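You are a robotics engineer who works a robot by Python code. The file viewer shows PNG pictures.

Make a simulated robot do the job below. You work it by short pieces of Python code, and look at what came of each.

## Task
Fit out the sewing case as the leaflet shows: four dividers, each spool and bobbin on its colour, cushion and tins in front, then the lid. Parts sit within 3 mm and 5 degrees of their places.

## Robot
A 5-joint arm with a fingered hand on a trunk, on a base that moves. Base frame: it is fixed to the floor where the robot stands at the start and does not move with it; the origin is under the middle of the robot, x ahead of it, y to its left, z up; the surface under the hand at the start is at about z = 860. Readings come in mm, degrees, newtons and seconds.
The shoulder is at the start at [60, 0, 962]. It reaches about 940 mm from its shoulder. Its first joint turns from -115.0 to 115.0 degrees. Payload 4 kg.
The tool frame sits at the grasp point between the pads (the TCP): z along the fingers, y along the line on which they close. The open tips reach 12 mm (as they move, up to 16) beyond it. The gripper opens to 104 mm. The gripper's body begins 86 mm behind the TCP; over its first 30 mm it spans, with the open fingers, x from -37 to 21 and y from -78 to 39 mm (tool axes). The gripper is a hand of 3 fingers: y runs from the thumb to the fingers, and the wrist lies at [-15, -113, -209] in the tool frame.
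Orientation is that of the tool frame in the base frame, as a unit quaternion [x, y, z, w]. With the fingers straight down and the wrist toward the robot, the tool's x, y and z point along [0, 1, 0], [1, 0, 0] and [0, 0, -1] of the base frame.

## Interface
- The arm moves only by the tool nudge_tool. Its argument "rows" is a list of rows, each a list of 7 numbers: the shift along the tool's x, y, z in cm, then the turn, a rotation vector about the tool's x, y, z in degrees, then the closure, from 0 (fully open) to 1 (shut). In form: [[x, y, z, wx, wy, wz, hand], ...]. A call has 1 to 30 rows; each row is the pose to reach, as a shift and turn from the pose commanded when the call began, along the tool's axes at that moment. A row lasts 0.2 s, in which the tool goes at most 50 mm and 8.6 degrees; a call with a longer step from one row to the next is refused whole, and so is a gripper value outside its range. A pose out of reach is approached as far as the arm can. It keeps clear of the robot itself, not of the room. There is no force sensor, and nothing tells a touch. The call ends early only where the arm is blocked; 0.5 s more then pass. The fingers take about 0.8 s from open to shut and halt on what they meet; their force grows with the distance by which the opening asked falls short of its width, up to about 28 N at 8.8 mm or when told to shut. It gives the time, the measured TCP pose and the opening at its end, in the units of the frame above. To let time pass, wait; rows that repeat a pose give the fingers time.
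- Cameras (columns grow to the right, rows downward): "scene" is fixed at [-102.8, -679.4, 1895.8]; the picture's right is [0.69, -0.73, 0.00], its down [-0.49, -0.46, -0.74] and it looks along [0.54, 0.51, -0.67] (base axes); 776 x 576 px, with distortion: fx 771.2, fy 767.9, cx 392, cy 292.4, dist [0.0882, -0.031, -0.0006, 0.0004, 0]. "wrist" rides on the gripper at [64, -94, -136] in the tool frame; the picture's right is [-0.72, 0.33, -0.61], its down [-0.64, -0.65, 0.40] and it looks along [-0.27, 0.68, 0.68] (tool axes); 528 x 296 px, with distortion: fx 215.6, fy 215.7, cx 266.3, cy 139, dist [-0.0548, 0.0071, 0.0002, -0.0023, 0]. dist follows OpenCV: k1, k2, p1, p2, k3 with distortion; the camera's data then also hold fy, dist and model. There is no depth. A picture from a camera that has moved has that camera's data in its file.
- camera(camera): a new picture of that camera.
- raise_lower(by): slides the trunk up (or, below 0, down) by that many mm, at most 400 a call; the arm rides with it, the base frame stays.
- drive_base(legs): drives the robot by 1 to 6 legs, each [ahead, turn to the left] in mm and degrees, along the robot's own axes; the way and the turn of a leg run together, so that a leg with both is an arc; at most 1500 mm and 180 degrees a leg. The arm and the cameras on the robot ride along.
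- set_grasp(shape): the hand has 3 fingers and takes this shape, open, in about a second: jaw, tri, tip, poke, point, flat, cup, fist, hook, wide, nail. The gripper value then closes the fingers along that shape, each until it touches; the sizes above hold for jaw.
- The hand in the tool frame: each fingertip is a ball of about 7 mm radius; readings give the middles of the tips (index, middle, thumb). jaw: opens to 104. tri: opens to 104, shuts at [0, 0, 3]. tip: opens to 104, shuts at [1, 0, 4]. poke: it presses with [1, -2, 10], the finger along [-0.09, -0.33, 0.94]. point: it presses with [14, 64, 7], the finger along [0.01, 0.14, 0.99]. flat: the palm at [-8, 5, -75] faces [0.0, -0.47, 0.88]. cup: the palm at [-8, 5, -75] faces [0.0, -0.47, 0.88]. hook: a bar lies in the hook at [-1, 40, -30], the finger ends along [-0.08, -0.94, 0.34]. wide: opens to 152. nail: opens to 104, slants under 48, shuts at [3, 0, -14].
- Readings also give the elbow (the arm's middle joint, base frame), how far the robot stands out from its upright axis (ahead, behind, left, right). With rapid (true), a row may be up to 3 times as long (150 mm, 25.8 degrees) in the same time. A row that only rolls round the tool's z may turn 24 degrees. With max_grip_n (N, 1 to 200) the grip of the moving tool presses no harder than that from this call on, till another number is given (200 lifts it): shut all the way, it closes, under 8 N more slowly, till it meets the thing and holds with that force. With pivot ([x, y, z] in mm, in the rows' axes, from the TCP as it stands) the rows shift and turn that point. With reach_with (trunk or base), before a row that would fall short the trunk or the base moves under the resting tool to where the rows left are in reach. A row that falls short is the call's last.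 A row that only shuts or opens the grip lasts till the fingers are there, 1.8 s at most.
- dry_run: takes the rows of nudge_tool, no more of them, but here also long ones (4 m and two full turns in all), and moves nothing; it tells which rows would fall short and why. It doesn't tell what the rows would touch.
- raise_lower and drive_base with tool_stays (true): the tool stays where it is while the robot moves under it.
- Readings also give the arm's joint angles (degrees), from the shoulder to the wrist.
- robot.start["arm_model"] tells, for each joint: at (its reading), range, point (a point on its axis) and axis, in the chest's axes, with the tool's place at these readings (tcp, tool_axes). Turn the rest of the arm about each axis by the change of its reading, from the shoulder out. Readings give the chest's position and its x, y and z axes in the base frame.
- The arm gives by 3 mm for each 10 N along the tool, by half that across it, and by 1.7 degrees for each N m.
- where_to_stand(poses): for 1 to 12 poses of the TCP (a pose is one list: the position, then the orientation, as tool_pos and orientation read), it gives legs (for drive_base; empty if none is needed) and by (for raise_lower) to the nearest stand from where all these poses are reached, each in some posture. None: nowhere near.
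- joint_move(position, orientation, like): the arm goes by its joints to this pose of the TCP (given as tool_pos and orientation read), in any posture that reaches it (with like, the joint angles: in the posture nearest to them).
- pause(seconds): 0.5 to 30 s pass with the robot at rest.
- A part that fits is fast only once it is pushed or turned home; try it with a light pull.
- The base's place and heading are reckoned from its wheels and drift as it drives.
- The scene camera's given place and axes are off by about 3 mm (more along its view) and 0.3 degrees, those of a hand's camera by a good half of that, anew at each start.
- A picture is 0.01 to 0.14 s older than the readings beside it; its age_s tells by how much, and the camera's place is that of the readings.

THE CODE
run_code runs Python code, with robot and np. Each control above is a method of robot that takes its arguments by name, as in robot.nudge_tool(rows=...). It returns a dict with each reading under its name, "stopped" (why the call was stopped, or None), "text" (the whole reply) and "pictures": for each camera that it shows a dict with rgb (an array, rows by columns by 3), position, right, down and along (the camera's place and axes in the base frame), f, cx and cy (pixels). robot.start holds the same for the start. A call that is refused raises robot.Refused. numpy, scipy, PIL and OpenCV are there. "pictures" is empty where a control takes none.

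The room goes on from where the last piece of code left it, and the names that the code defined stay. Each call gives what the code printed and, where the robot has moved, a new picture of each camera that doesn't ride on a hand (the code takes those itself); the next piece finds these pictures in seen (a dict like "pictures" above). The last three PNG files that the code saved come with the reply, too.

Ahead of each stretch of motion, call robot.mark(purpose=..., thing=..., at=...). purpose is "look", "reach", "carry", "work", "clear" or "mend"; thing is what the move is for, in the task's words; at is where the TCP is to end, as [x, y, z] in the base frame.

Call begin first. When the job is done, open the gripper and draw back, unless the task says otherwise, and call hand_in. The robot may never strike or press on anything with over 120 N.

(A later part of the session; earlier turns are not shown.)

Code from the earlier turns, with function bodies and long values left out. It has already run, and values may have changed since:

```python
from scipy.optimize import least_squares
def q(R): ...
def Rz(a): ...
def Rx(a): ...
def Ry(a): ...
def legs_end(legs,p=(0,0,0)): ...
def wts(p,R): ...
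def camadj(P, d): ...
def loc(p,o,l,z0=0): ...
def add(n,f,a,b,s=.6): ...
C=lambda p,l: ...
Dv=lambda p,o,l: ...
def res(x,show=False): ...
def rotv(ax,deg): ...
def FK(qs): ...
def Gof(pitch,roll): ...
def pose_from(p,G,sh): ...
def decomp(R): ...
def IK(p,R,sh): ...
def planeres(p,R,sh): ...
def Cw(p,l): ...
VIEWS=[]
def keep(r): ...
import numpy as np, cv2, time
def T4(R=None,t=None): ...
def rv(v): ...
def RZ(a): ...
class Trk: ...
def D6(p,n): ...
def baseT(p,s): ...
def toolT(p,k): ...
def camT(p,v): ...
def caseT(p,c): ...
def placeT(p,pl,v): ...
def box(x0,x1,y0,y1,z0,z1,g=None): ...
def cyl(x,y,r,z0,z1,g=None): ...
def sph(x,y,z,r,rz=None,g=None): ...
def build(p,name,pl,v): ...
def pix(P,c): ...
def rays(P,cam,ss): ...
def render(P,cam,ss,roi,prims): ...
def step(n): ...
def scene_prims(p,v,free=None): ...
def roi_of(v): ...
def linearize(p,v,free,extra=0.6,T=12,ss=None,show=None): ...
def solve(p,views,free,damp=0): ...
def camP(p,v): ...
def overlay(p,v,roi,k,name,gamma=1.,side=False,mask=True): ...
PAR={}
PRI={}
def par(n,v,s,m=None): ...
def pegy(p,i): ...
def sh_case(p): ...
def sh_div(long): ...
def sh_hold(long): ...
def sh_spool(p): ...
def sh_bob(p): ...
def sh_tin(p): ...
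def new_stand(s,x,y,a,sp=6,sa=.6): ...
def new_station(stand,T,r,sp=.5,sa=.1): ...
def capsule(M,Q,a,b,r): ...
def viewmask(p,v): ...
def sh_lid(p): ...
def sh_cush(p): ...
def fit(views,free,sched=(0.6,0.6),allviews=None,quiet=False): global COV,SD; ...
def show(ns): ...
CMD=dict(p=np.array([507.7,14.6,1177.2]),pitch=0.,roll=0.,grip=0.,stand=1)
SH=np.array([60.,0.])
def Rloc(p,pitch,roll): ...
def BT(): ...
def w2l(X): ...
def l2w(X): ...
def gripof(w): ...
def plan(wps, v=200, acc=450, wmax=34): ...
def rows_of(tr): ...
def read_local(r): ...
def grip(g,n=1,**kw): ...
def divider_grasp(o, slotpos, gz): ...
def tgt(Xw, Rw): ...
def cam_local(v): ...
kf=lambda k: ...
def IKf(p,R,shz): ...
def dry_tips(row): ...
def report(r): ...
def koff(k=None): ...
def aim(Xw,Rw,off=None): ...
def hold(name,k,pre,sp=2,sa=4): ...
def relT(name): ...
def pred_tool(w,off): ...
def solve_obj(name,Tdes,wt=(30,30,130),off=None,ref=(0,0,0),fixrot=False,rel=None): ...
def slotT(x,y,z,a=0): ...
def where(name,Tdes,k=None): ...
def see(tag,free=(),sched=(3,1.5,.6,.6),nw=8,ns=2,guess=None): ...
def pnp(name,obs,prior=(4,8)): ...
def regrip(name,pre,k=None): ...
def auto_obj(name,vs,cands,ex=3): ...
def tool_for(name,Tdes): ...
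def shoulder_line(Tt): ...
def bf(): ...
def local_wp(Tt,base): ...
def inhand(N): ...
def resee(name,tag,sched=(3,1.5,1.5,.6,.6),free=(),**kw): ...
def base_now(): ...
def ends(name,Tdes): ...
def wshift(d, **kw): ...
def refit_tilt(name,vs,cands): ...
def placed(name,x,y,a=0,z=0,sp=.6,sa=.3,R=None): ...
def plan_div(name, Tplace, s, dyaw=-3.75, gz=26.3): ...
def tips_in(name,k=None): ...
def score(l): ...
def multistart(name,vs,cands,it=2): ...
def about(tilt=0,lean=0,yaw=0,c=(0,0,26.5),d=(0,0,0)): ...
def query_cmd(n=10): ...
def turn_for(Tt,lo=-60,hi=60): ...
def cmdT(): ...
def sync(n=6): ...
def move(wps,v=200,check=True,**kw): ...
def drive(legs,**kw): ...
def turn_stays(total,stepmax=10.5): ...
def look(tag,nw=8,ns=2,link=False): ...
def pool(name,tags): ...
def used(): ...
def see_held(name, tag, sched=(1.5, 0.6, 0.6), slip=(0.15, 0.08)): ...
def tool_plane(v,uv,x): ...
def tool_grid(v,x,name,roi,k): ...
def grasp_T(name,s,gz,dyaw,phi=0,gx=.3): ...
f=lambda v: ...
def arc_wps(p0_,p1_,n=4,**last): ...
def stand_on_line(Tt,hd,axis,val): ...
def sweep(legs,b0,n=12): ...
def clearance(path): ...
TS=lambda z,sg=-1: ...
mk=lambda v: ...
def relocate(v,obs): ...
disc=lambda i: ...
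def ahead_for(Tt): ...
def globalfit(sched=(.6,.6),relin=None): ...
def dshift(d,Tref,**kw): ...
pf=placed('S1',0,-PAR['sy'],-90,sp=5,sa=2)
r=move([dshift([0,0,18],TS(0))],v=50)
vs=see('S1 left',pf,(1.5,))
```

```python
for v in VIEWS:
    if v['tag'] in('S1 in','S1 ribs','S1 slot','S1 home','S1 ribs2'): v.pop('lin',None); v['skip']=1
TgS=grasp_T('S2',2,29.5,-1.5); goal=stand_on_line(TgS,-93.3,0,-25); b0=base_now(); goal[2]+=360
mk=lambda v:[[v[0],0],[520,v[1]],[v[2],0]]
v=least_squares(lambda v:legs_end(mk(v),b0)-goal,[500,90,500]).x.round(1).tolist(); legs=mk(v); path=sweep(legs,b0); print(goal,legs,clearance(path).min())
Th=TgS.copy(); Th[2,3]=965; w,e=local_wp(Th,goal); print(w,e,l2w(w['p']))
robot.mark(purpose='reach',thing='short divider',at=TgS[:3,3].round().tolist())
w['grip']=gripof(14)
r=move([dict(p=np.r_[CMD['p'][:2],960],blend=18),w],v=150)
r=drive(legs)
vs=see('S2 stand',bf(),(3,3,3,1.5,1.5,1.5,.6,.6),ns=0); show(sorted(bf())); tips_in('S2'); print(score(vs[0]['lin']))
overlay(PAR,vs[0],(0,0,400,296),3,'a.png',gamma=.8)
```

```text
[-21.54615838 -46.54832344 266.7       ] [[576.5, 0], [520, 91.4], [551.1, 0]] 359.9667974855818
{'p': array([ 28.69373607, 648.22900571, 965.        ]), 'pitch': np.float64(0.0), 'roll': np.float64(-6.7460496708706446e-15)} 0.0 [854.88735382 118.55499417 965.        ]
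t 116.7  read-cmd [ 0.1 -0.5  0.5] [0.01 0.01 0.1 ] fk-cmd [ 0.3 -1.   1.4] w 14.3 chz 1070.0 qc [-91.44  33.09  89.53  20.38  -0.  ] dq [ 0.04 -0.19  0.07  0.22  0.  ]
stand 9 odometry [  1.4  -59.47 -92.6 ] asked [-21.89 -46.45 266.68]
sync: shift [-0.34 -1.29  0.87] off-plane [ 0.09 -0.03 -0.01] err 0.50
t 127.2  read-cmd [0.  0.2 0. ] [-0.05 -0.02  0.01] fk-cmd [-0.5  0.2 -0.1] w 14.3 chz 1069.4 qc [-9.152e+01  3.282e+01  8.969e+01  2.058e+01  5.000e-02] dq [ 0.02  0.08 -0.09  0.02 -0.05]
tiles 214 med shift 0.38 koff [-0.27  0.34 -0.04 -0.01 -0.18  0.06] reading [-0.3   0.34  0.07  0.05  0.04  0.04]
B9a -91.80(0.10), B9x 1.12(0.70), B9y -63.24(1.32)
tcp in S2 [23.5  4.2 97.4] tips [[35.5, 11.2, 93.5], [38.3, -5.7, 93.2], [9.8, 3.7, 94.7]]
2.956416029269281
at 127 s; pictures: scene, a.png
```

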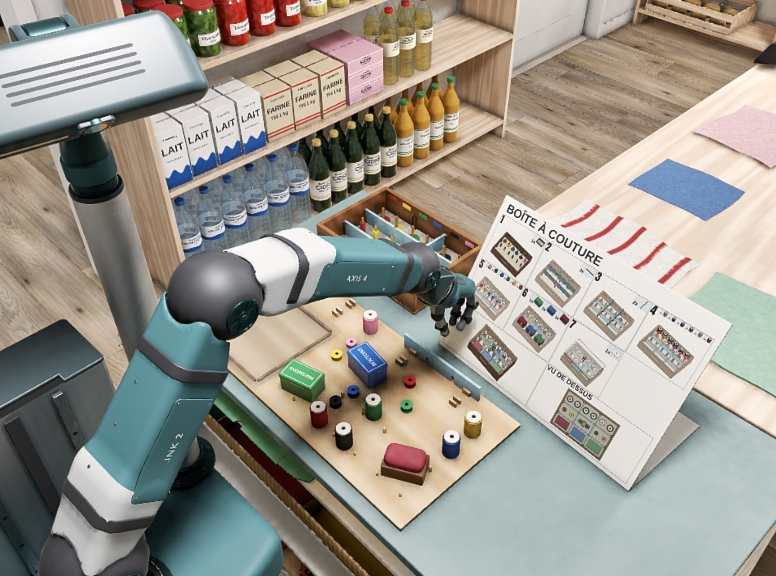

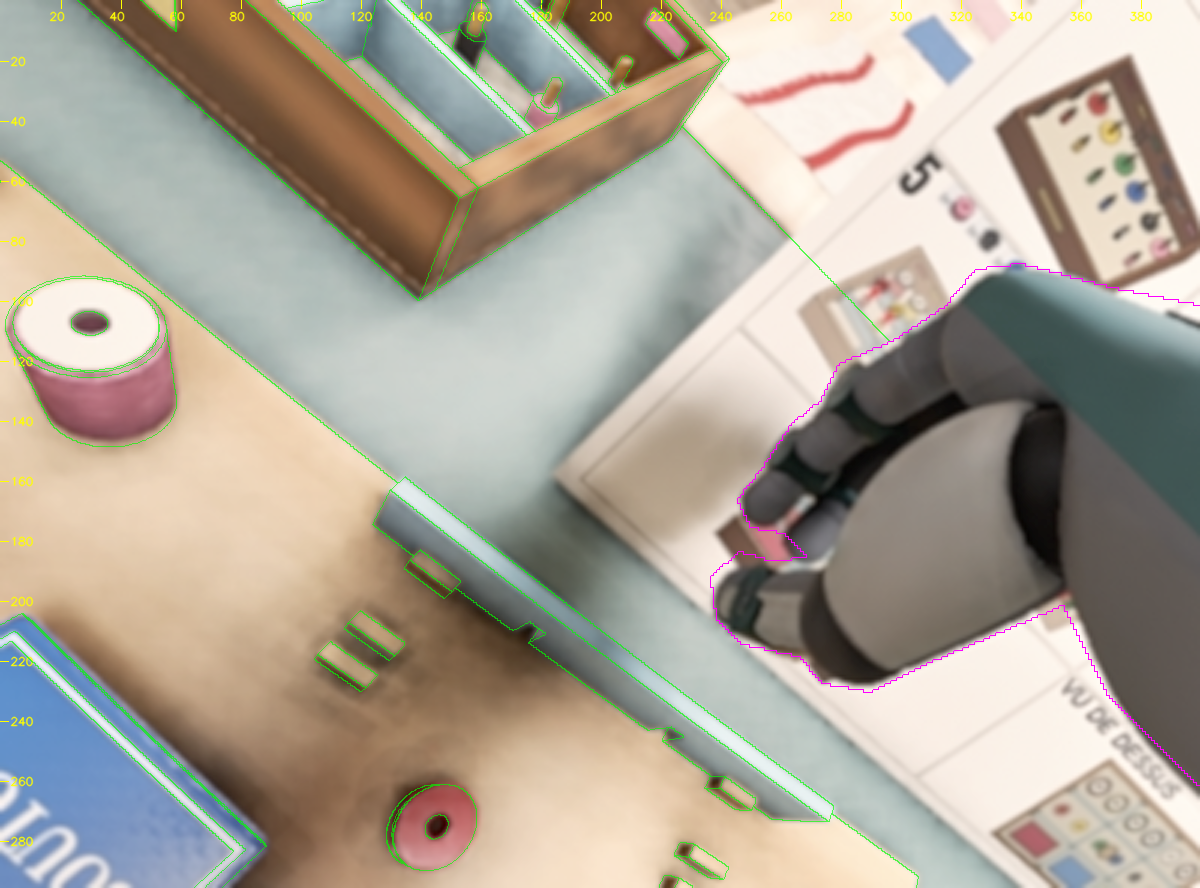

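```python
vs[0]['mask']=[[(182,158),(300,50),(400,0),(400,296),(340,296)]]; fit(vs[:1],kf(vs[0]['k'])|bf()|{'S2x','S2y','S2a'},(.6,),quiet=True)
Xp=loc(PAR,'S2',(0.0,2.5,29.5),PAR['zb']); off=koff()[:3]*[1,1,0]+[0,0,0]
r=move([dict(p=w2l(Xp)-off+[0,0,24],blend=14),dict(p=w2l(Xp)-off,v=70)],v=130)
r=grip(1.0,max_grip_n=14)
k=new_station(CMD['stand'],cmdT(),r)
for i in range(3): PAR['k%d_%d'%(k,i)]=off[i]
hold('S2',k,'gS2a_')
robot.mark(purpose='carry',thing='short divider',at=slotT(0,PAR['sy'],29)[:3,3].round().tolist())
pl=CMD['p']+[0,0,86]; pl[:2]=SH+(pl[:2]-SH)*(575/np.linalg.norm(pl[:2]-SH))
r=move([dict(p=CMD['p']+[0,0,14],v=50),dict(p=CMD['p']+[0,0,60],blend=25),dict(p=pl)],v=140); print(r['fingertips'])
vs=resee('S2','S2 lifted',(3,1.5),ns=0); multistart('S2',vs,[about(0,l,y) for l in(0,5) for y in(-2.5,0,2.5)]); inhand(relT('S2'))
overlay(PAR,vs[0],(60,0,360,296),3,'a.png',gamma=.8)
```

```text
t 128.5  read-cmd [ 1.2  0.4 -0.1] [-0.31 -0.01  0.07] fk-cmd [ 0.3  0.3 -0.1] w 14.3 chz 1069.4 qc [-91.44  35.5   97.97   9.53  -0.  ] dq [ 0.04  0.1  -0.17  0.17 -0.1 ]
t 129.6  read-cmd [ 1.2  0.6 -0.3] [-0.14 -0.    0.08] fk-cmd [0.3 0.6 0.1] w 4.4 chz 1069.4 qc [-91.44  35.5   97.97   9.53  -0.  ] dq [ 0.04  0.1  -0.17  0.07 -0.1 ]
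[[5.5, 7.4, 3.8], [-10.9, 5.5, 3.3], [-0.2, -8.6, 2.2]]
t 131.2  read-cmd [-0.7  0.9  0.3] [-0.08  0.08  0.19] fk-cmd [-2.   0.2 -0.4] w 3.0 chz 1069.4 qc [-91.32  20.55 105.95  16.5   -0.  ] dq [-0.18  0.15 -0.15  0.1   0.  ]
[[5.0, 7.2, 3.9], [-12.2, 6.1, 4.2], [0.0, -8.2, 1.9]]
tiles 179 med shift 0.52 koff [-1.06  0.11  0.71 -0.02 -0.05  0.17] reading [-1.35  0.87 -0.13 -0.04 -0.03  0.15]
in-hand change [-0.64  1.81  1.3   1.83 -0.   -0.64]
scores [np.float64(2.27), np.float64(2.27), np.float64(3.42), np.float64(2.29), np.float64(2.29), np.float64(3.44)]
in-hand change [-0.85  1.95  1.69  1.94 -0.16 -0.58] koff [-1.09  0.    0.75 -0.02 -0.08  0.15] score 2.83
normal [-0.062  0.998 -0.003] yaw -3.6 lean -0.1 tilt -1.9 tcp in obj [ 0.9  1.5 27.8]
at 131 s; pictures: scene, a.png
```

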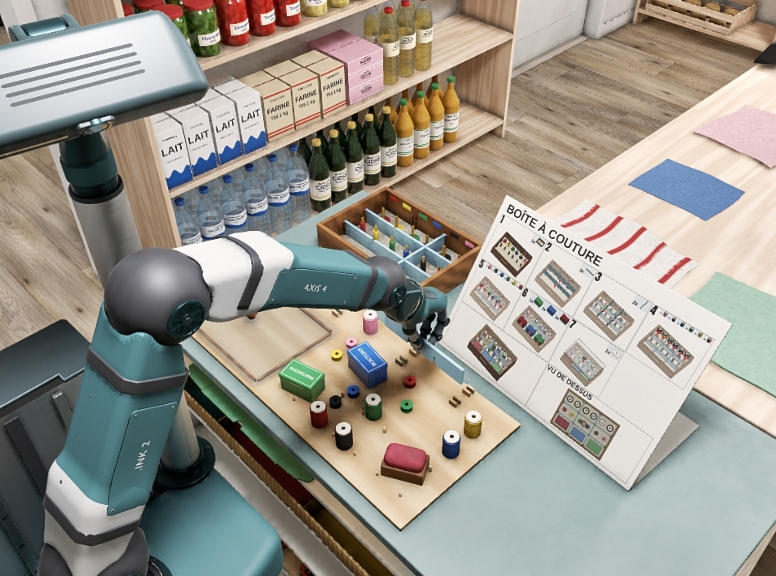

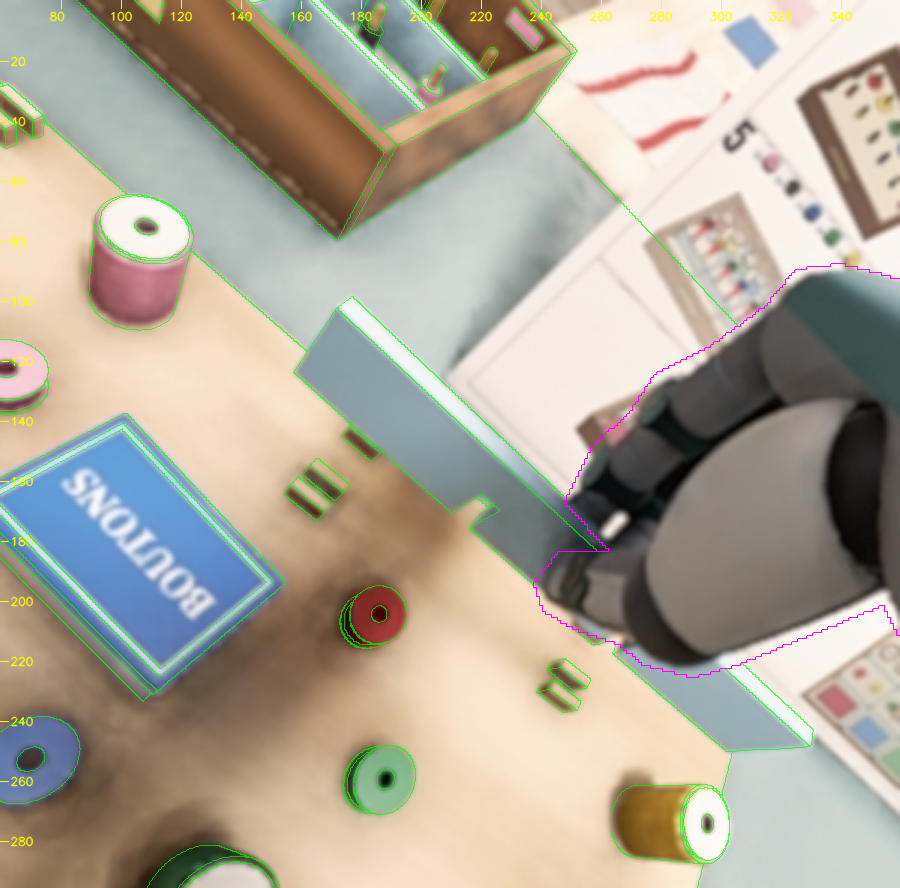

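```python
TS2=lambda z:TS(z,1)
Tt=tool_for('S2',TS2(0)); goal=stand_on_line(Tt,-183.3,1,778); goal[0]+=10; b0=base_now()
mk=lambda v:[[v[0],3],[-520,v[1]],[v[2],0]]
v=least_squares(lambda v:legs_end(mk(v),b0)-goal,[-500,-90,-500]).x.round(1).tolist(); legs=mk(v); path=sweep(legs,b0); print(goal,legs,clearance(path)[::3].round())
hand=np.array([(T4(RZ(b[2]),[b[0],b[1],0])@np.r_[CMD['p'],1])[:2] for b in path]); print(hand[::4].round().tolist())
r=drive(legs); print(r['fingertips'])
def base_search(v,span=24,stepmm=8):
    ns=sorted(bf()); x0=[PAR[n] for n in ns]; out=[]; T=toolT(PAR,v['k'])[:2,3]
    for dx in np.arange(-span,span+1,stepmm):
        for dy in np.arange(-span,span+1,stepmm):
            PAR[ns[1]]=x0[1]+dx; PAR[ns[2]]=x0[2]+dy
            prims,_,_=scene_prims(PAR,v); RY,Z,Lb,Id,Sh=render(v['P'],'wrist',1,(0,0,400,296),prims); M=~viewmask(PAR,v)[:296,:400]
            im=v['P']['f32'][:296,:400][M]; L=Lb[M]; n=np.bincount(L); e=0
            for c in range(3): s1=np.bincount(L,im[:,c]); e+=(im[:,c]**2).sum()-(s1**2/np.maximum(n,1)).sum()
            out.append((e/len(L),dx,dy))
    b=min(out); print('search',np.round(sorted(out)[:3],1).tolist()); PAR[ns[1]]=x0[1]+b[1]; PAR[ns[2]]=x0[2]+b[2]
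    for n in ns[1:]: PRI[n]=(PAR[n],10)
vs=resee('S2','S2 stand2',(),bf()) if False else None
gf=regrip('S2','gS2b_'); vs=look('S2 stand2'); vs[1]['roi']=(300,150,500,330); k=vs[0]['k']
for i in range(6): par('k%d_%d'%(k,i),0,.7 if i<3 else .1)
base_search(vs[0]); fit(vs,kf(k)|bf()|gf,(3,3,1.5,1.5,1.5,.6,.6),quiet=True); show(sorted(bf()|gf)); print(score(vs[0]['lin'])); ends('S2',TS2(0)); inhand(relT('S2')); print(ahead_for(tool_for('S2',TS2(0))))
overlay(PAR,vs[0],(0,0,400,296),3,'a.png',gamma=.8)
```

```text
[ 899.76960828  774.54615838 -183.3       ] [[-548.9, 3], [-520, -94.5], [-563.2, 0]] [339. 344. 351. 361. 384. 399. 401. 389. 385. 385. 385.]
[[576.0, -60.0], [580.0, 150.0], [580.0, 361.0], [560.0, 390.0], [460.0, 272.0], [311.0, 231.0], [426.0, 227.0], [630.0, 215.0], [835.0, 203.0]]
stand 10 odometry [899.1  765.83 175.21] asked [ 899.77  774.42 -183.31]
sync: shift [-3.26 -0.78  0.24] off-plane [ 0.11 -0.1   0.36] err 0.38
t 141.5  read-cmd [ 1.9  0.8 -0.6] [ 0.01 -0.01  0.08] fk-cmd [ 1.1  1.4 -0.3] w 3.5 chz 1069.2 qc [-91.42  20.45 105.98  16.68   0.17] dq [-0.08  0.25 -0.28  0.02  0.03]
[[5.9, 6.0, 3.9], [-12.1, 6.2, 2.1], [-1.8, -7.7, 2.6]]
search [[8547.1, 0.0, -8.0], [8567.1, 0.0, 0.0], [8666.4, 8.0, -8.0]]
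B10a 173.83(0.10), B10x 912.52(1.23), B10y 761.53(0.74), gS2b_0 -1.66(0.13), gS2b_1 -0.25(0.10), gS2b_2 2.26(0.20), gS2b_3 -0.02(0.15), gS2b_4 1.04(0.19), gS2b_5 1.13(0.10)
3.7973961890492354
S2 rel. to goal: pos [ 7.68  6.35 90.92] rot [ 2.59  1.04 -3.86]
  bottom ends [13.74  6.06 94.91] [ 1.61  6.64 86.93]  top ends [14.31  4.5  94.87] [ 2.17  5.09 86.89]
normal [-0.042  0.999  0.015] yaw -2.4 lean 0.9 tilt -1.9 tcp in obj [ 2.2  1.7 25.6]
12.3
at 141 s; pictures: scene, a.png
```

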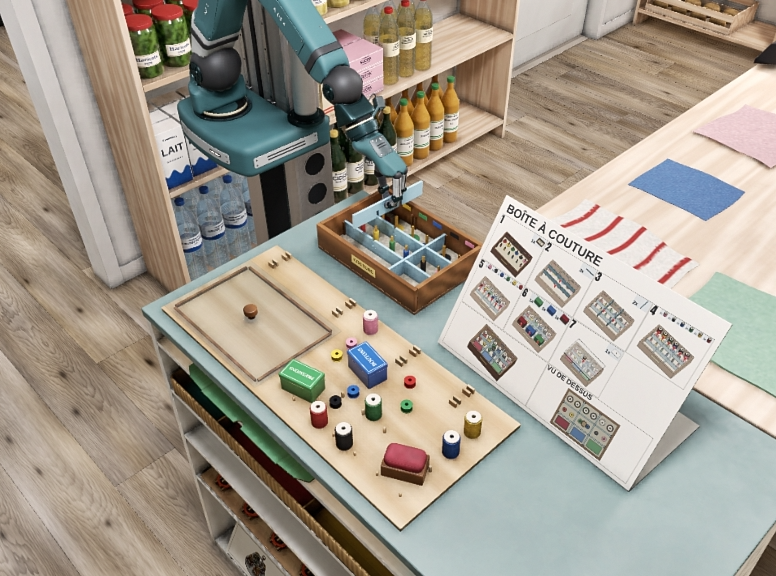

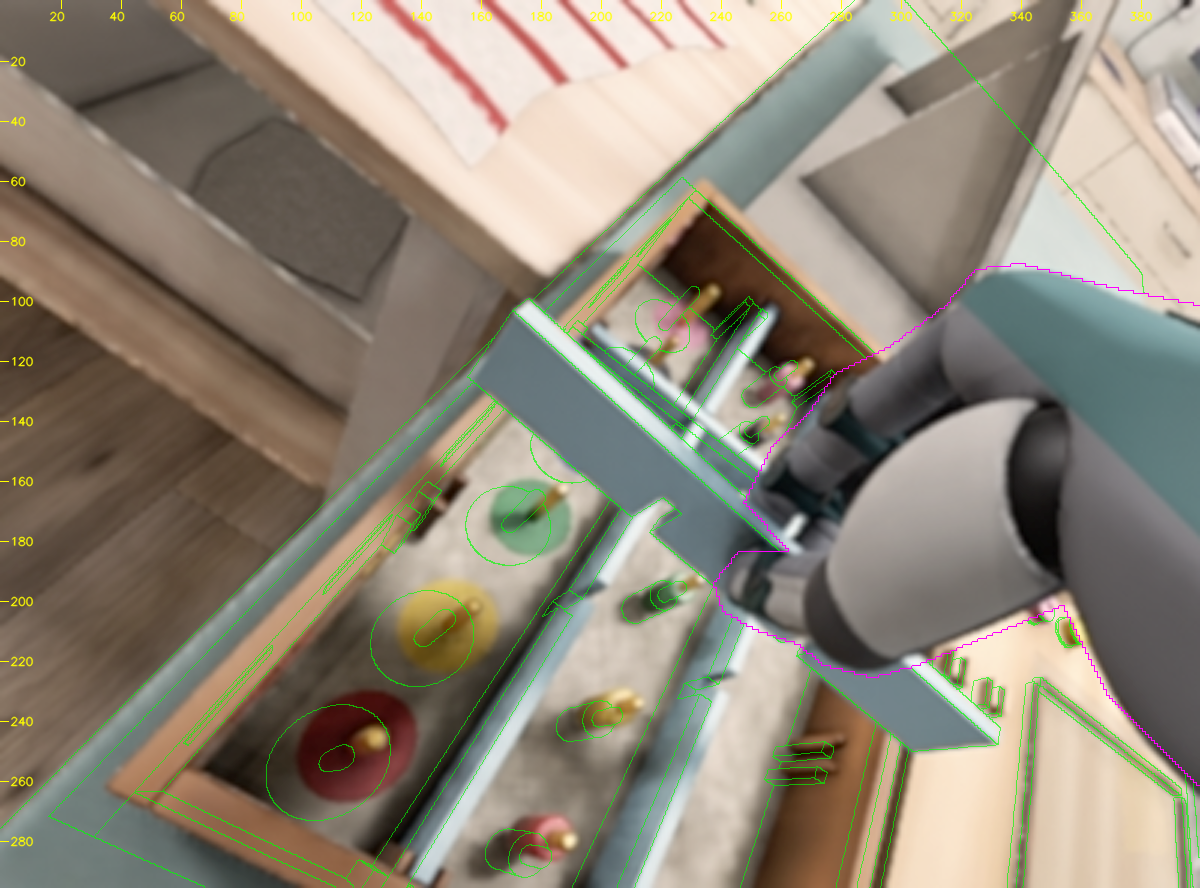

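```python
for n in kf(k): PAR[n]=PRI[n][0]
for n in gf: PAR[n]=0; PRI[n]=(0,2)
relocate(vs[0],[(disc(2),(176.3,172)),(disc(1),(148.7,208)),(disc(0),(118.7,248.3)),([PAR['boYx'],PAR['boYy'],PAR['zb']+PAR['hb']],(357,210.5)),(caseT(PAR,'c')[:3]@[PAR['D']/2,-PAR['L']/2,PAR['H'],1],(233,59.5))])
fit(vs,kf(k)|bf()|gf,(3,1.5,1.5,1.5,.6,.6,.6),quiet=True); show(sorted(bf()|gf)); print(score(vs[0]['lin'])); ends('S2',TS2(0)); inhand(relT('S2')); a=ahead_for(tool_for('S2',TS2(0))); print(a); print(solve_obj('S2',TS2(63),wt=(15,30,200)))
overlay(PAR,vs[0],(0,0,400,296),3,'a.png',gamma=.8)
```

```text
['B10a', 'B10x', 'B10y'] [174.53 911.02 768.2 ] [-0.2  0.1 -0.3  0.2 -0.4 -0.4  3.5 -0.3  0.2 -0.4 -0.8  1.2  1. ]
B10a 174.51(0.10), B10x 912.17(1.21), B10y 768.67(0.72), gS2b_0 -0.95(0.09), gS2b_1 -0.70(0.08), gS2b_2 0.91(0.13), gS2b_3 -0.80(0.11), gS2b_4 1.43(0.14), gS2b_5 0.54(0.08)
3.132988553005227
S2 rel. to goal: pos [ 1.93 11.58 87.27] rot [ 1.18  1.27 -3.75]
  bottom ends [ 7.8  11.37 89.05] [-3.95 11.79 85.48]  top ends [ 8.53 10.64 89.04] [-3.22 11.06 85.46]
normal [-0.052  0.998  0.022] yaw -3.0 lean 1.3 tilt -1.1 tcp in obj [ 1.2  1.8 26.9]
27.9
({'p': array([ 38.55687164, 571.27107449, 959.81983251]), 'pitch': np.float64(1.132774975032899), 'roll': np.float64(-5.146545544546913)}, array([-2.07,  0.02, -0.01]))
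at 141 s; pictures: a.png
```

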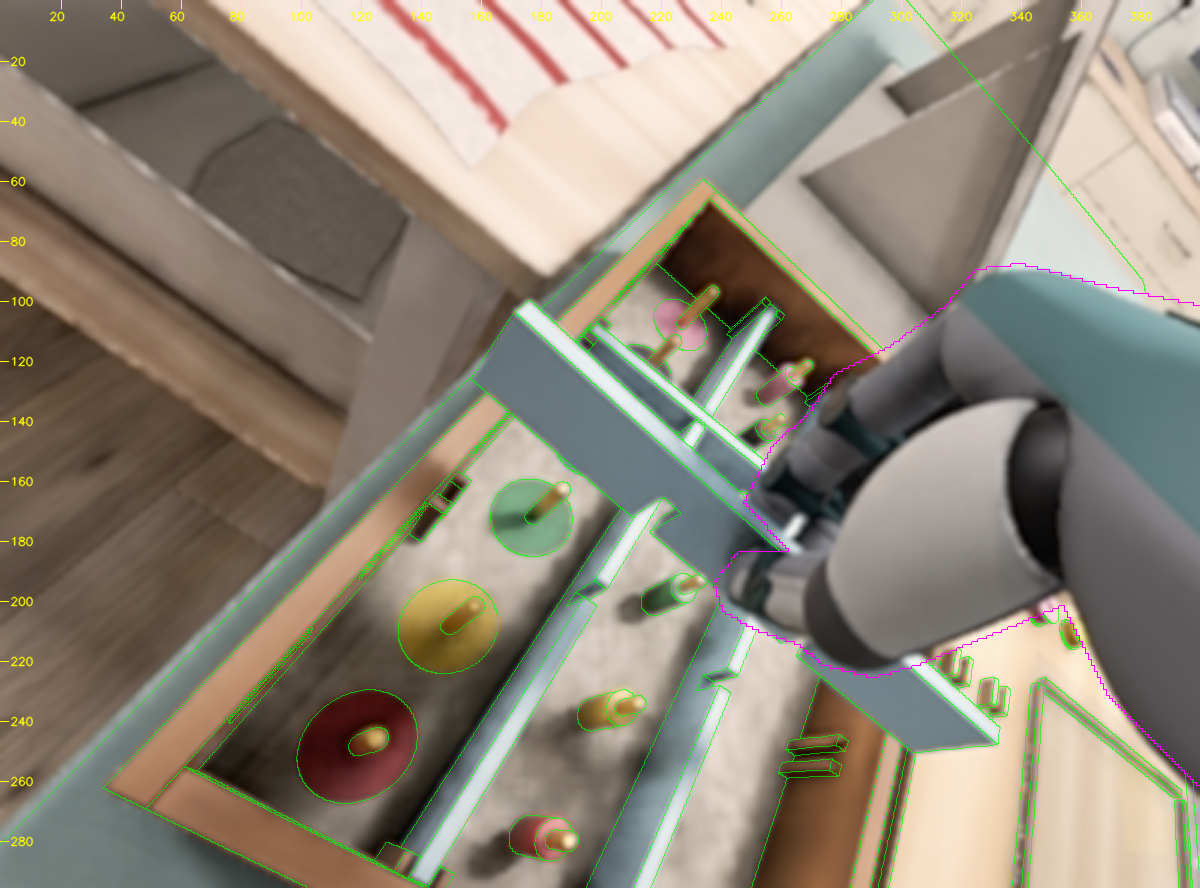

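```python
r=drive([[a,0]])
w,e=solve_obj('S2',TS2(61),wt=(15,30,200)); print(w,e)
r=move([dict(p=w['p']+[0,0,12],pitch=w['pitch'],roll=w['roll'],blend=10),w],v=100); print(r['fingertips'])
vs=resee('S2','S2 rim',(3,3,1.5,1.5,.6,.6),bf()); show(sorted(bf())); E=ends('S2',TS2(0)); inhand(relT('S2')); print(score(vs[0]['lin']),ahead_for(tool_for('S2',TS2(0))))
overlay(PAR,vs[0],(0,0,400,296),3,'a.png',gamma=.8)
```

```text
stand 11 odometry [885.79 772.52 174.52] asked [884.4  771.34 174.51]
sync: shift [1.28 1.1  0.03] off-plane [ 0.11 -0.16  0.2 ] err 0.41
t 142.7  read-cmd [-0.5  0.2 -1.2] [ 0.01 -0.03  0.05] fk-cmd [-0.2  0.3  1.2] w 3.5 chz 1070.7 qc [-91.53  20.73 105.83  16.54   0.27] dq [ 0.03 -0.03 -0.13  0.16 -0.07]
{'p': array([ 12.97650307, 572.59776441, 957.89655438]), 'pitch': np.float64(1.15308787111388), 'roll': np.float64(-2.1298531701645618)} [-0.21 -0.   -0.  ]
t 143.8  read-cmd [-1.8  0.3 -1.7] [-0.11  0.15 -0.15] fk-cmd [-1.1  0.1 -0.1] w 3.5 chz 1070.7 qc [-93.33  22.63 108.37  10.85  -2.13] dq [-0.07  0.07 -0.07  0.05  0.33]
[[5.9, 6.0, 3.9], [-12.1, 6.2, 2.1], [-1.8, -7.7, 2.6]]
tiles 331 med shift 0.37 koff [-1.56  0.59 -1.46  0.07  0.01 -0.18] reading [-1.56  0.6  -0.5   0.03  0.17 -0.18]
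in-hand change [ 0.05 -0.27 -0.26 -0.19  0.24 -0.11]
B11a 174.50(0.10), B11x 886.24(1.21), B11y 773.01(0.71)
S2 rel. to goal: pos [ 0.22  1.41 60.09] rot [-0.29  0.24 -0.29]
  bottom ends [ 0.68  1.41 59.63] [-0.23  1.41 60.55]  top ends [ 0.82  1.58 59.63] [-0.09  1.59 60.54]
normal [-0.054  0.998  0.026] yaw -3.1 lean 1.5 tilt -1.0 tcp in obj [ 1.   2.  27.2]
3.17561781881247 5.2
at 144 s; pictures: scene, a.png
```

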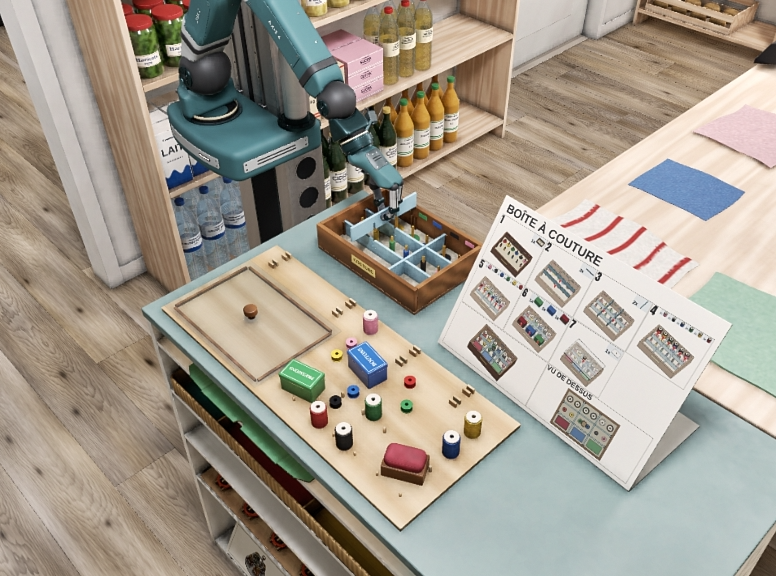

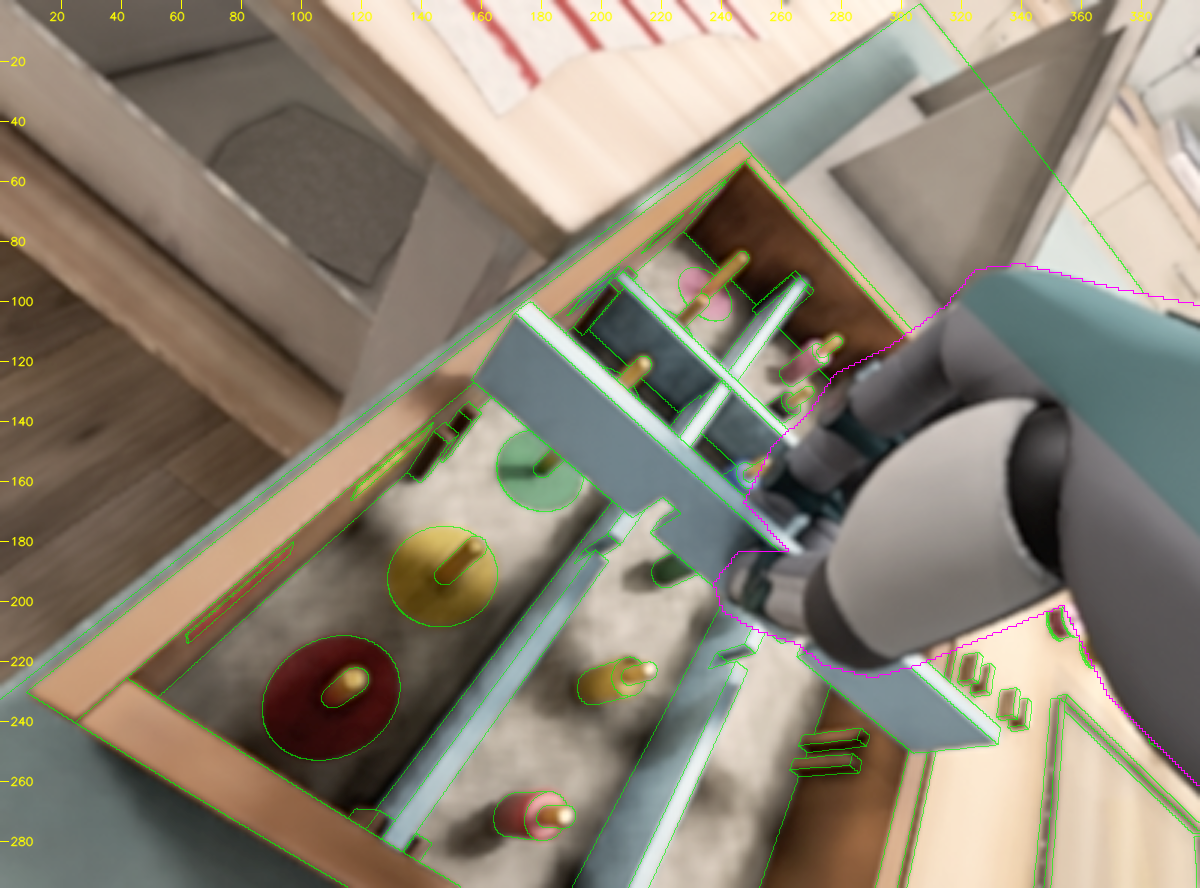

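```python
r=move([dshift([-.2,-1.4,-1],TS2(0),roll=CMD['roll']-.3,blend=.5,v=10),dshift([-.2,-1.4,-9.5],TS2(0),v=22)]); print(r['fingertips'])
vs=see_held('S2','S2 in',slip=(.3,.2)); E=ends('S2',TS2(0))
```

```text
t 144.9  read-cmd [-1.1  0.  -0.3] [ 0.25 -0.1   0.3 ] fk-cmd [-0.9 -0.7  1. ] w 3.5 chz 1070.7 qc [-93.21  23.53 108.82   9.5   -2.43] dq [-0.09 -0.23  0.28 -0.3  -0.17]
[[5.9, 6.0, 3.9], [-11.7, 5.3, 3.0], [-1.8, -7.7, 2.6]]
tiles 334 med shift 0.44 koff [-0.94 -0.07 -0.45  0.42 -0.26  0.17] reading [-1.32 -0.04  0.71  0.29 -0.07  0.16]
in-hand change [-0.31 -0.64  0.25 -1.39 -0.26  0.64] score 3.21
S2 rel. to goal: pos [-0.79 -1.46 51.88] rot [-2.16 -0.36  0.81]
  bottom ends [-2.04 -1.53 48.5 ] [ 0.47 -1.38 55.25]  top ends [-2.26 -0.25 48.47] [ 0.25 -0.11 55.23]
at 145 s; pictures: scene
```

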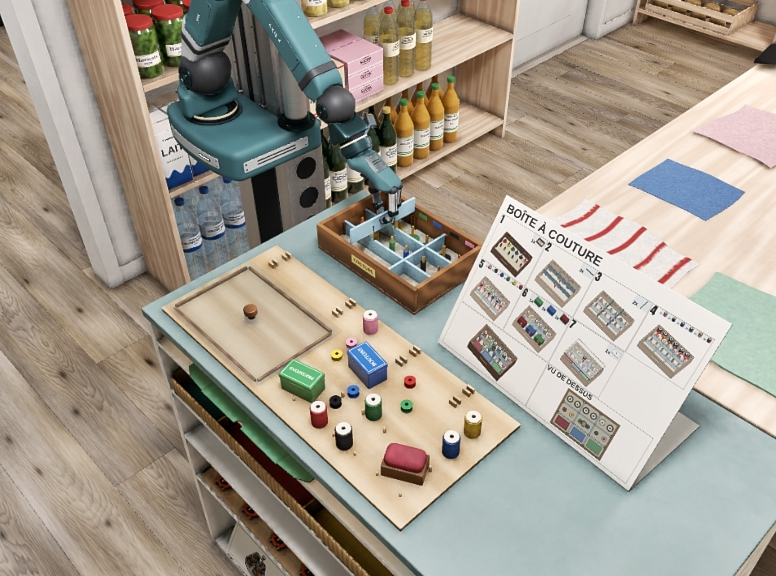

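```python
robot.mark(purpose='mend',thing='short divider',at=l2w(CMD['p']+[0,0,4]).round().tolist())
r=move([dshift([.3,1.1,4.5],TS2(0))],v=15); print(r['fingertips'])
vs=resee('S2','S2 in2',(1.5,1.5,.6,.6)); E=ends('S2',TS2(0)); print(score(vs[0]['lin'])); inhand(relT('S2')); print(solve_obj('S2',TS2(50),wt=(15,30,200)),CMD)
```

```text
t 145.8  read-cmd [-0.4  1.6 -1.5] [ 0.25 -0.1   0.2 ] fk-cmd [0.  0.9 0.9] w 3.5 chz 1070.7 qc [-93.32  23.13 108.56  10.16  -2.43] dq [ 0.02 -0.03  0.04 -0.36 -0.07]
[[5.9, 6.0, 3.9], [-11.7, 5.3, 3.0], [-1.8, -7.7, 2.6]]
tiles 333 med shift 0.39 koff [-0.46  0.97 -1.43  0.38 -0.19  0.05] reading [-0.11  1.7   0.27  0.33 -0.03  0.  ]
in-hand change [ 0.36  0.44 -0.33  0.97  0.19 -0.8 ]
S2 rel. to goal: pos [ 0.87 -0.4  55.04] rot [-1.11 -0.14  0.  ]
  bottom ends [ 0.87 -0.42 53.31] [ 0.87 -0.39 56.78]  top ends [ 0.79  0.24 53.3 ] [ 0.79  0.27 56.77]
3.121557709601495
normal [-0.056  0.998  0.025] yaw -3.2 lean 1.4 tilt -0.5 tcp in obj [ 1.   2.  27.3]
({'p': array([ 12.91255539, 571.88941228, 947.85192759]), 'pitch': np.float64(1.0225814332137904), 'roll': np.float64(-2.3738150536785763)}, array([-1.08, -0.01, -0.  ])) {'p': array([ 13.27275025, 572.70838814, 952.89655438]), 'pitch': np.float64(1.15308787111388), 'roll': np.float64(-2.4298531701645616), 'grip': np.float64(1.0), 'stand': 11, 'T': None}
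at 146 s; pictures: scene
```

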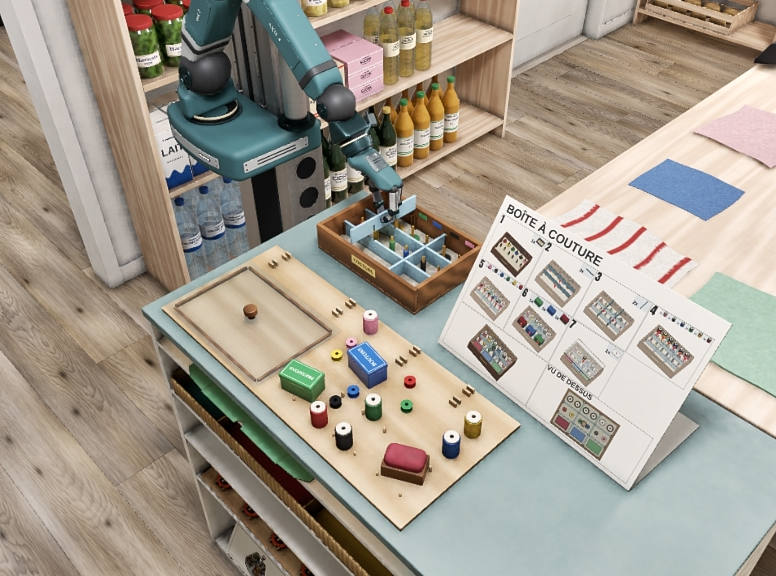

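```python
robot.mark(purpose='carry',thing='short divider',at=l2w(CMD['p']+[0,0,-47]).round().tolist())
r=move([dshift([0,.75,0],TS2(0),blend=.3,v=5),dshift([0,.75,-6],TS2(0),v=15)]); print(r['fingertips'])
vs=resee('S2','S2 in3',(1.5,1.5,.6,.6)); E=ends('S2',TS2(0)); print(score(vs[0]['lin']))
if (E@[0,-89.6,0,1])[2]<53.5:
    r=move([dshift([-E[0,3]*.8,-(E[1,3]+.15)*.5,37.8-E[2,3]],TS2(0))],v=25); print(r['fingertips'])
    vs=resee('S2','S2 ribs',(1.5,1.5,.6,.6)); E=ends('S2',TS2(0)); print(score(vs[0]['lin']))
```

```text
t 146.8  read-cmd [-0.7 -0.7 -0.2] [0.35 0.02 0.01] fk-cmd [-0.2 -0.3  1.2] w 3.5 chz 1070.7 qc [-93.39  23.73 108.79   9.32  -2.43] dq [-0.01 -0.23  0.31 -0.42 -0.07]
[[5.9, 6.0, 3.9], [-11.7, 5.3, 3.0], [-1.8, -7.7, 2.6]]
tiles 331 med shift 0.39 koff [ 0.1  -0.   -0.86  0.43 -0.15 -0.  ] reading [-0.55 -0.07  0.6   0.32 -0.03  0.02]
in-hand change [-0.08  0.1   0.1   0.05  0.    0.08]
S2 rel. to goal: pos [-0.18 -0.06 49.71] rot [-1.02 -0.18  0.1 ]
  bottom ends [-0.34 -0.08 48.11] [-2.000e-02 -5.000e-02  5.131e+01]  top ends [-0.45  0.53 48.11] [-0.13  0.56 51.3 ]
3.150047025435501
t 147.7  read-cmd [-0.4  0.7  0.9] [ 0.25 -0.09  0.01] fk-cmd [ 0.8 -0.1  1. ] w 3.5 chz 1070.7 qc [-93.39  24.97 109.2    7.67  -2.43] dq [ 0.09 -0.17  0.2  -0.27 -0.07]
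[[5.9, 6.0, 3.9], [-11.7, 5.3, 3.0], [-1.8, -7.7, 2.6]]
tiles 338 med shift 0.46 koff [ 0.33  0.21 -0.57  0.36 -0.15 -0.02] reading [ 0.16  0.32  0.95  0.32 -0.06 -0.05]
in-hand change [-0.28  0.27  0.52 -0.17 -0.19 -0.01]
S2 rel. to goal: pos [-0.15 -0.06 38.6 ] rot [-1.19 -0.3   0.07]
  bottom ends [-0.25 -0.08 36.75] [-4.000e-02 -4.000e-02  4.046e+01]  top ends [-0.43  0.62 36.74] [-0.22  0.66 40.45]
3.190736018255733
at 148 s; pictures: scene
```

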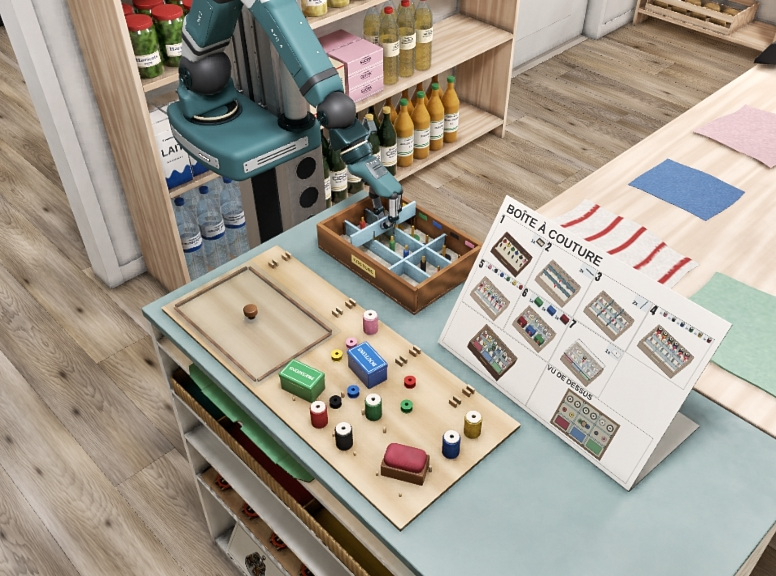

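```python
r=move([dshift([.1,0,-10],TS2(0),blend=1,v=16),dshift([.15,0,-17],TS2(0),roll=CMD['roll']+1.2,v=16)]); print(r['fingertips'])
vs=resee('S2','S2 slot',(1.5,)); multistart('S2',vs,[about(a) for a in(-3,0,3)]); E=ends('S2',TS2(0))
overlay(PAR,vs[0],(100,60,360,296),4,'a.png',gamma=.7)
```

```text
t 149.3  read-cmd [-1.   0.4  1.6] [ 0.35 -0.05  0.02] fk-cmd [-1.1 -0.   2.2] w 3.5 chz 1069.9 qc [-93.31  26.71 109.71   5.42  -1.23] dq [-0.09 -0.31  0.29 -0.42  0.13]
[[5.9, 6.0, 3.9], [-12.4, 5.7, 2.8], [-2.2, -9.3, 1.6]]
tiles 203 med shift 1.25 koff [-0.56 -0.03  1.05  0.53  0.03 -0.02] reading [-0.99  0.13  2.47  0.47  0.1  -0.05]
in-hand change [ 0.05  0.47 -0.09  1.93 -0.    0.82]
scores [np.float64(3.49), np.float64(2.77), np.float64(2.8)]
in-hand change [ 0.29 -0.15 -0.23  1.9  -0.31  0.86] koff [-0.35 -0.12  0.91  0.44  0.   -0.03] score 3.16
S2 rel. to goal: pos [-2.000e-02  9.100e-01  2.283e+01] rot [ 1.6  -0.68 -0.09]
  bottom ends [ 0.11  0.88 25.34] [-0.14  0.95 20.32]  top ends [-0.3  -0.07 25.32] [-0.55 -0.   20.3 ]
at 149 s; pictures: scene, a.png
```

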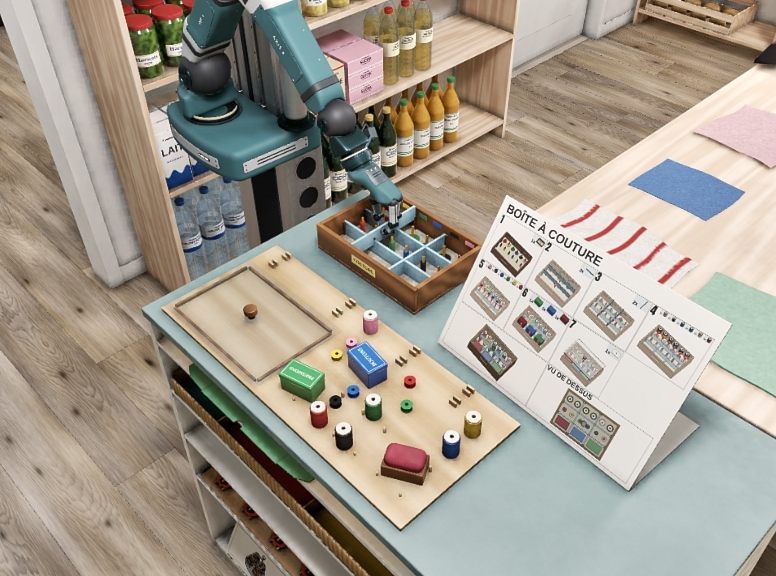

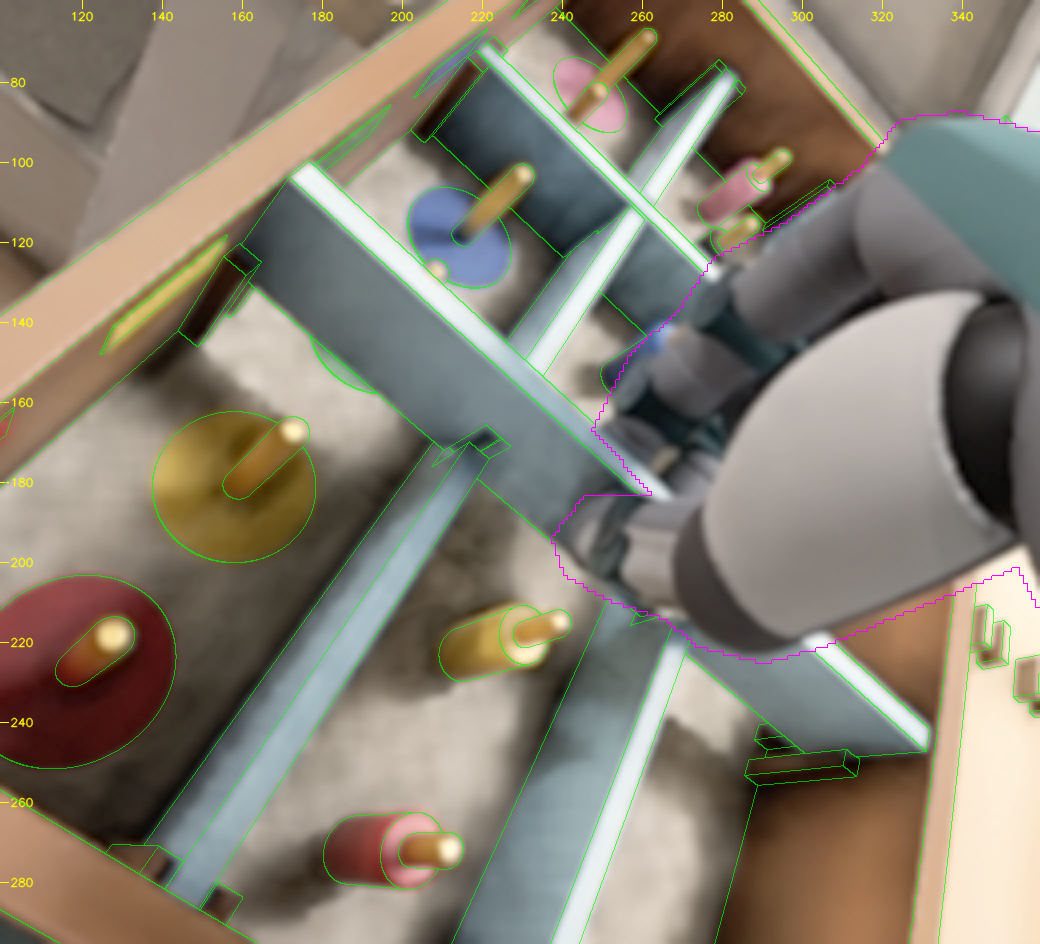

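```python
r=move([dshift([.1,-.8,-1.5],TS2(0),roll=CMD['roll']-.5,blend=.5,v=6),dshift([.2,-.8,-10.5],TS2(0),v=14)]); print(r['fingertips'])
vs=resee('S2','S2 slot2',(1.5,)); multistart('S2',vs,[about(a,d=(0,0,dz)) for a,dz in((-3,0),(-1,0),(1,0),(0,3))]); E=ends('S2',TS2(0))
overlay(PAR,vs[0],(100,60,360,296),4,'a.png',gamma=.7)
```

```text
t 150.6  read-cmd [-1.9  0.4 -0.2] [ 0.02 -0.19  0.2 ] fk-cmd [-0.5 -0.   0.8] w 3.5 chz 1069.6 qc [-93.27  27.87 109.9    4.08  -1.73] dq [-0.03 -0.07  0.    0.02 -0.07]
[[5.9, 6.0, 3.9], [-12.0, 5.4, 2.6], [-0.5, -9.1, 2.2]]
tiles 213 med shift 1.18 koff [-0.78  0.17 -0.34  0.05 -0.13  0.08] reading [-1.12  0.07  0.67 -0.   -0.02  0.06]
in-hand change [-1.06 -0.01  1.3  -0.94 -0.13  0.84]
scores [np.float64(2.94), np.float64(2.94), np.float64(3.15), np.float64(3.55)]
in-hand change [-0.13 -0.5  -0.01 -3.14  0.11 -0.4 ] koff [-0.64  0.23 -0.52  0.12 -0.21  0.09] score 3.14
S2 rel. to goal: pos [ 0.28 -0.36 10.91] rot [-2.05 -0.25 -0.04]
  bottom ends [ 0.36 -0.41  7.7 ] [ 0.21 -0.3  14.11]  top ends [0.21 0.8  7.68] [ 0.06  0.92 14.09]
at 151 s; pictures: scene, a.png
```

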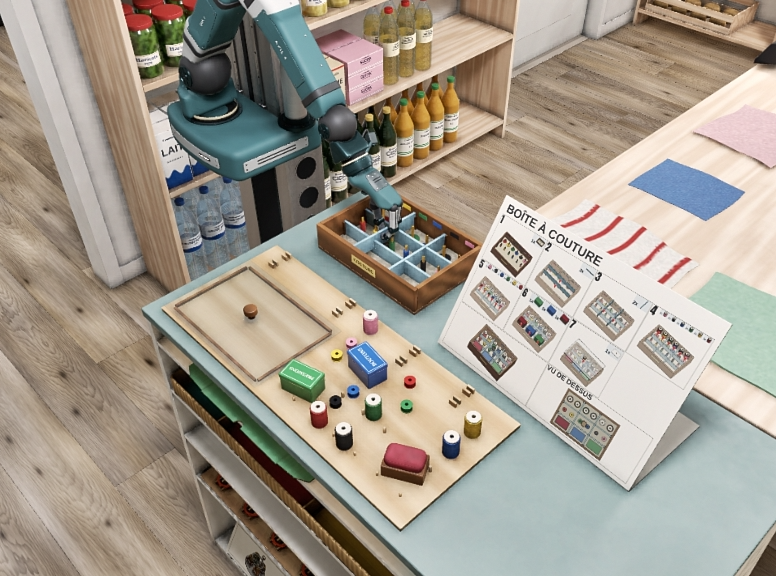

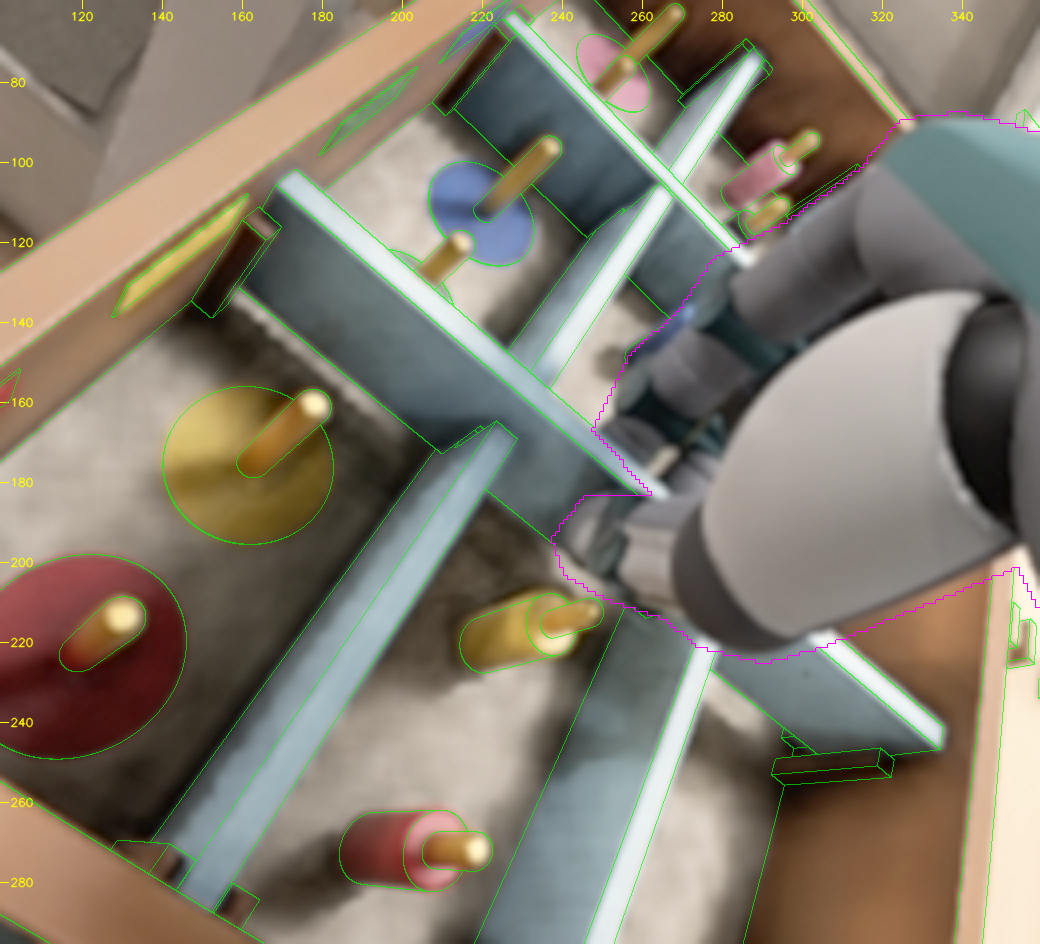

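```python
robot.mark(purpose='clear',thing='short divider',at=l2w(CMD['p']+[0,0,25]).round().tolist())
r=grip(gripof(11)); pf=placed('S2',0,PAR['sy'],-90,sp=5,sa=2)
r=move([dshift([0,0,20],TS2(0))],v=60)
vs=see('S2 left',pf,(1.5,)); multistart('S2',vs,[about(a,d=(0,0,dz)) for a,dz in((0,0),(-1,4),(-2,10))]); E=ends('S2',TS2(0))
overlay(PAR,vs[0],(100,60,360,296),4,'a.png',gamma=.7); overlay(PAR,vs[1],(330,180,470,300),7,'b.png',gamma=.7)
```

```text
t 151.7  read-cmd [-1.5  0.4  0.1] [ 0.01 -0.1   0.13] fk-cmd [-0.5 -0.3 -0.3] w 11.5 chz 1069.5 qc [-93.27  27.86 109.9    4.09  -1.73] dq [-0.03  0.04  0.    0.01 -0.07]
[[6.4, 10.7, 4.0], [-11.3, 10.5, 3.1], [-0.6, -12.5, 1.5]]
t 152.7  read-cmd [-1.6  0.  -0.3] [ 0.13 -0.08  0.1 ] fk-cmd [-0.5  0.4 -0.5] w 10.7 chz 1069.5 qc [-93.27  25.67 109.37   6.81  -1.73] dq [-0.03  0.13 -0.07 -0.11 -0.07]
tiles 205 med shift 0.93 koff [-0.88  0.69 -0.93  0.18 -0.14  0.09] reading [-1.04  0.41 -0.17  0.05 -0.03  0.09]
scores [np.float64(2.73), np.float64(2.79), np.float64(3.87)]
in-hand change [0.15 0.01 0.34 0.01 0.02 0.28] koff [-0.78  0.77 -0.96  0.18 -0.14  0.08] score 3.14
S2 rel. to goal: pos [0.15 0.01 0.34] rot [0.01 0.02 0.28]
  bottom ends [-0.3   0.01  0.36] [0.59 0.01 0.32]  top ends [-0.28  0.    0.36] [0.61 0.01 0.32]
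at 153 s; pictures: scene, a.png, b.png
```

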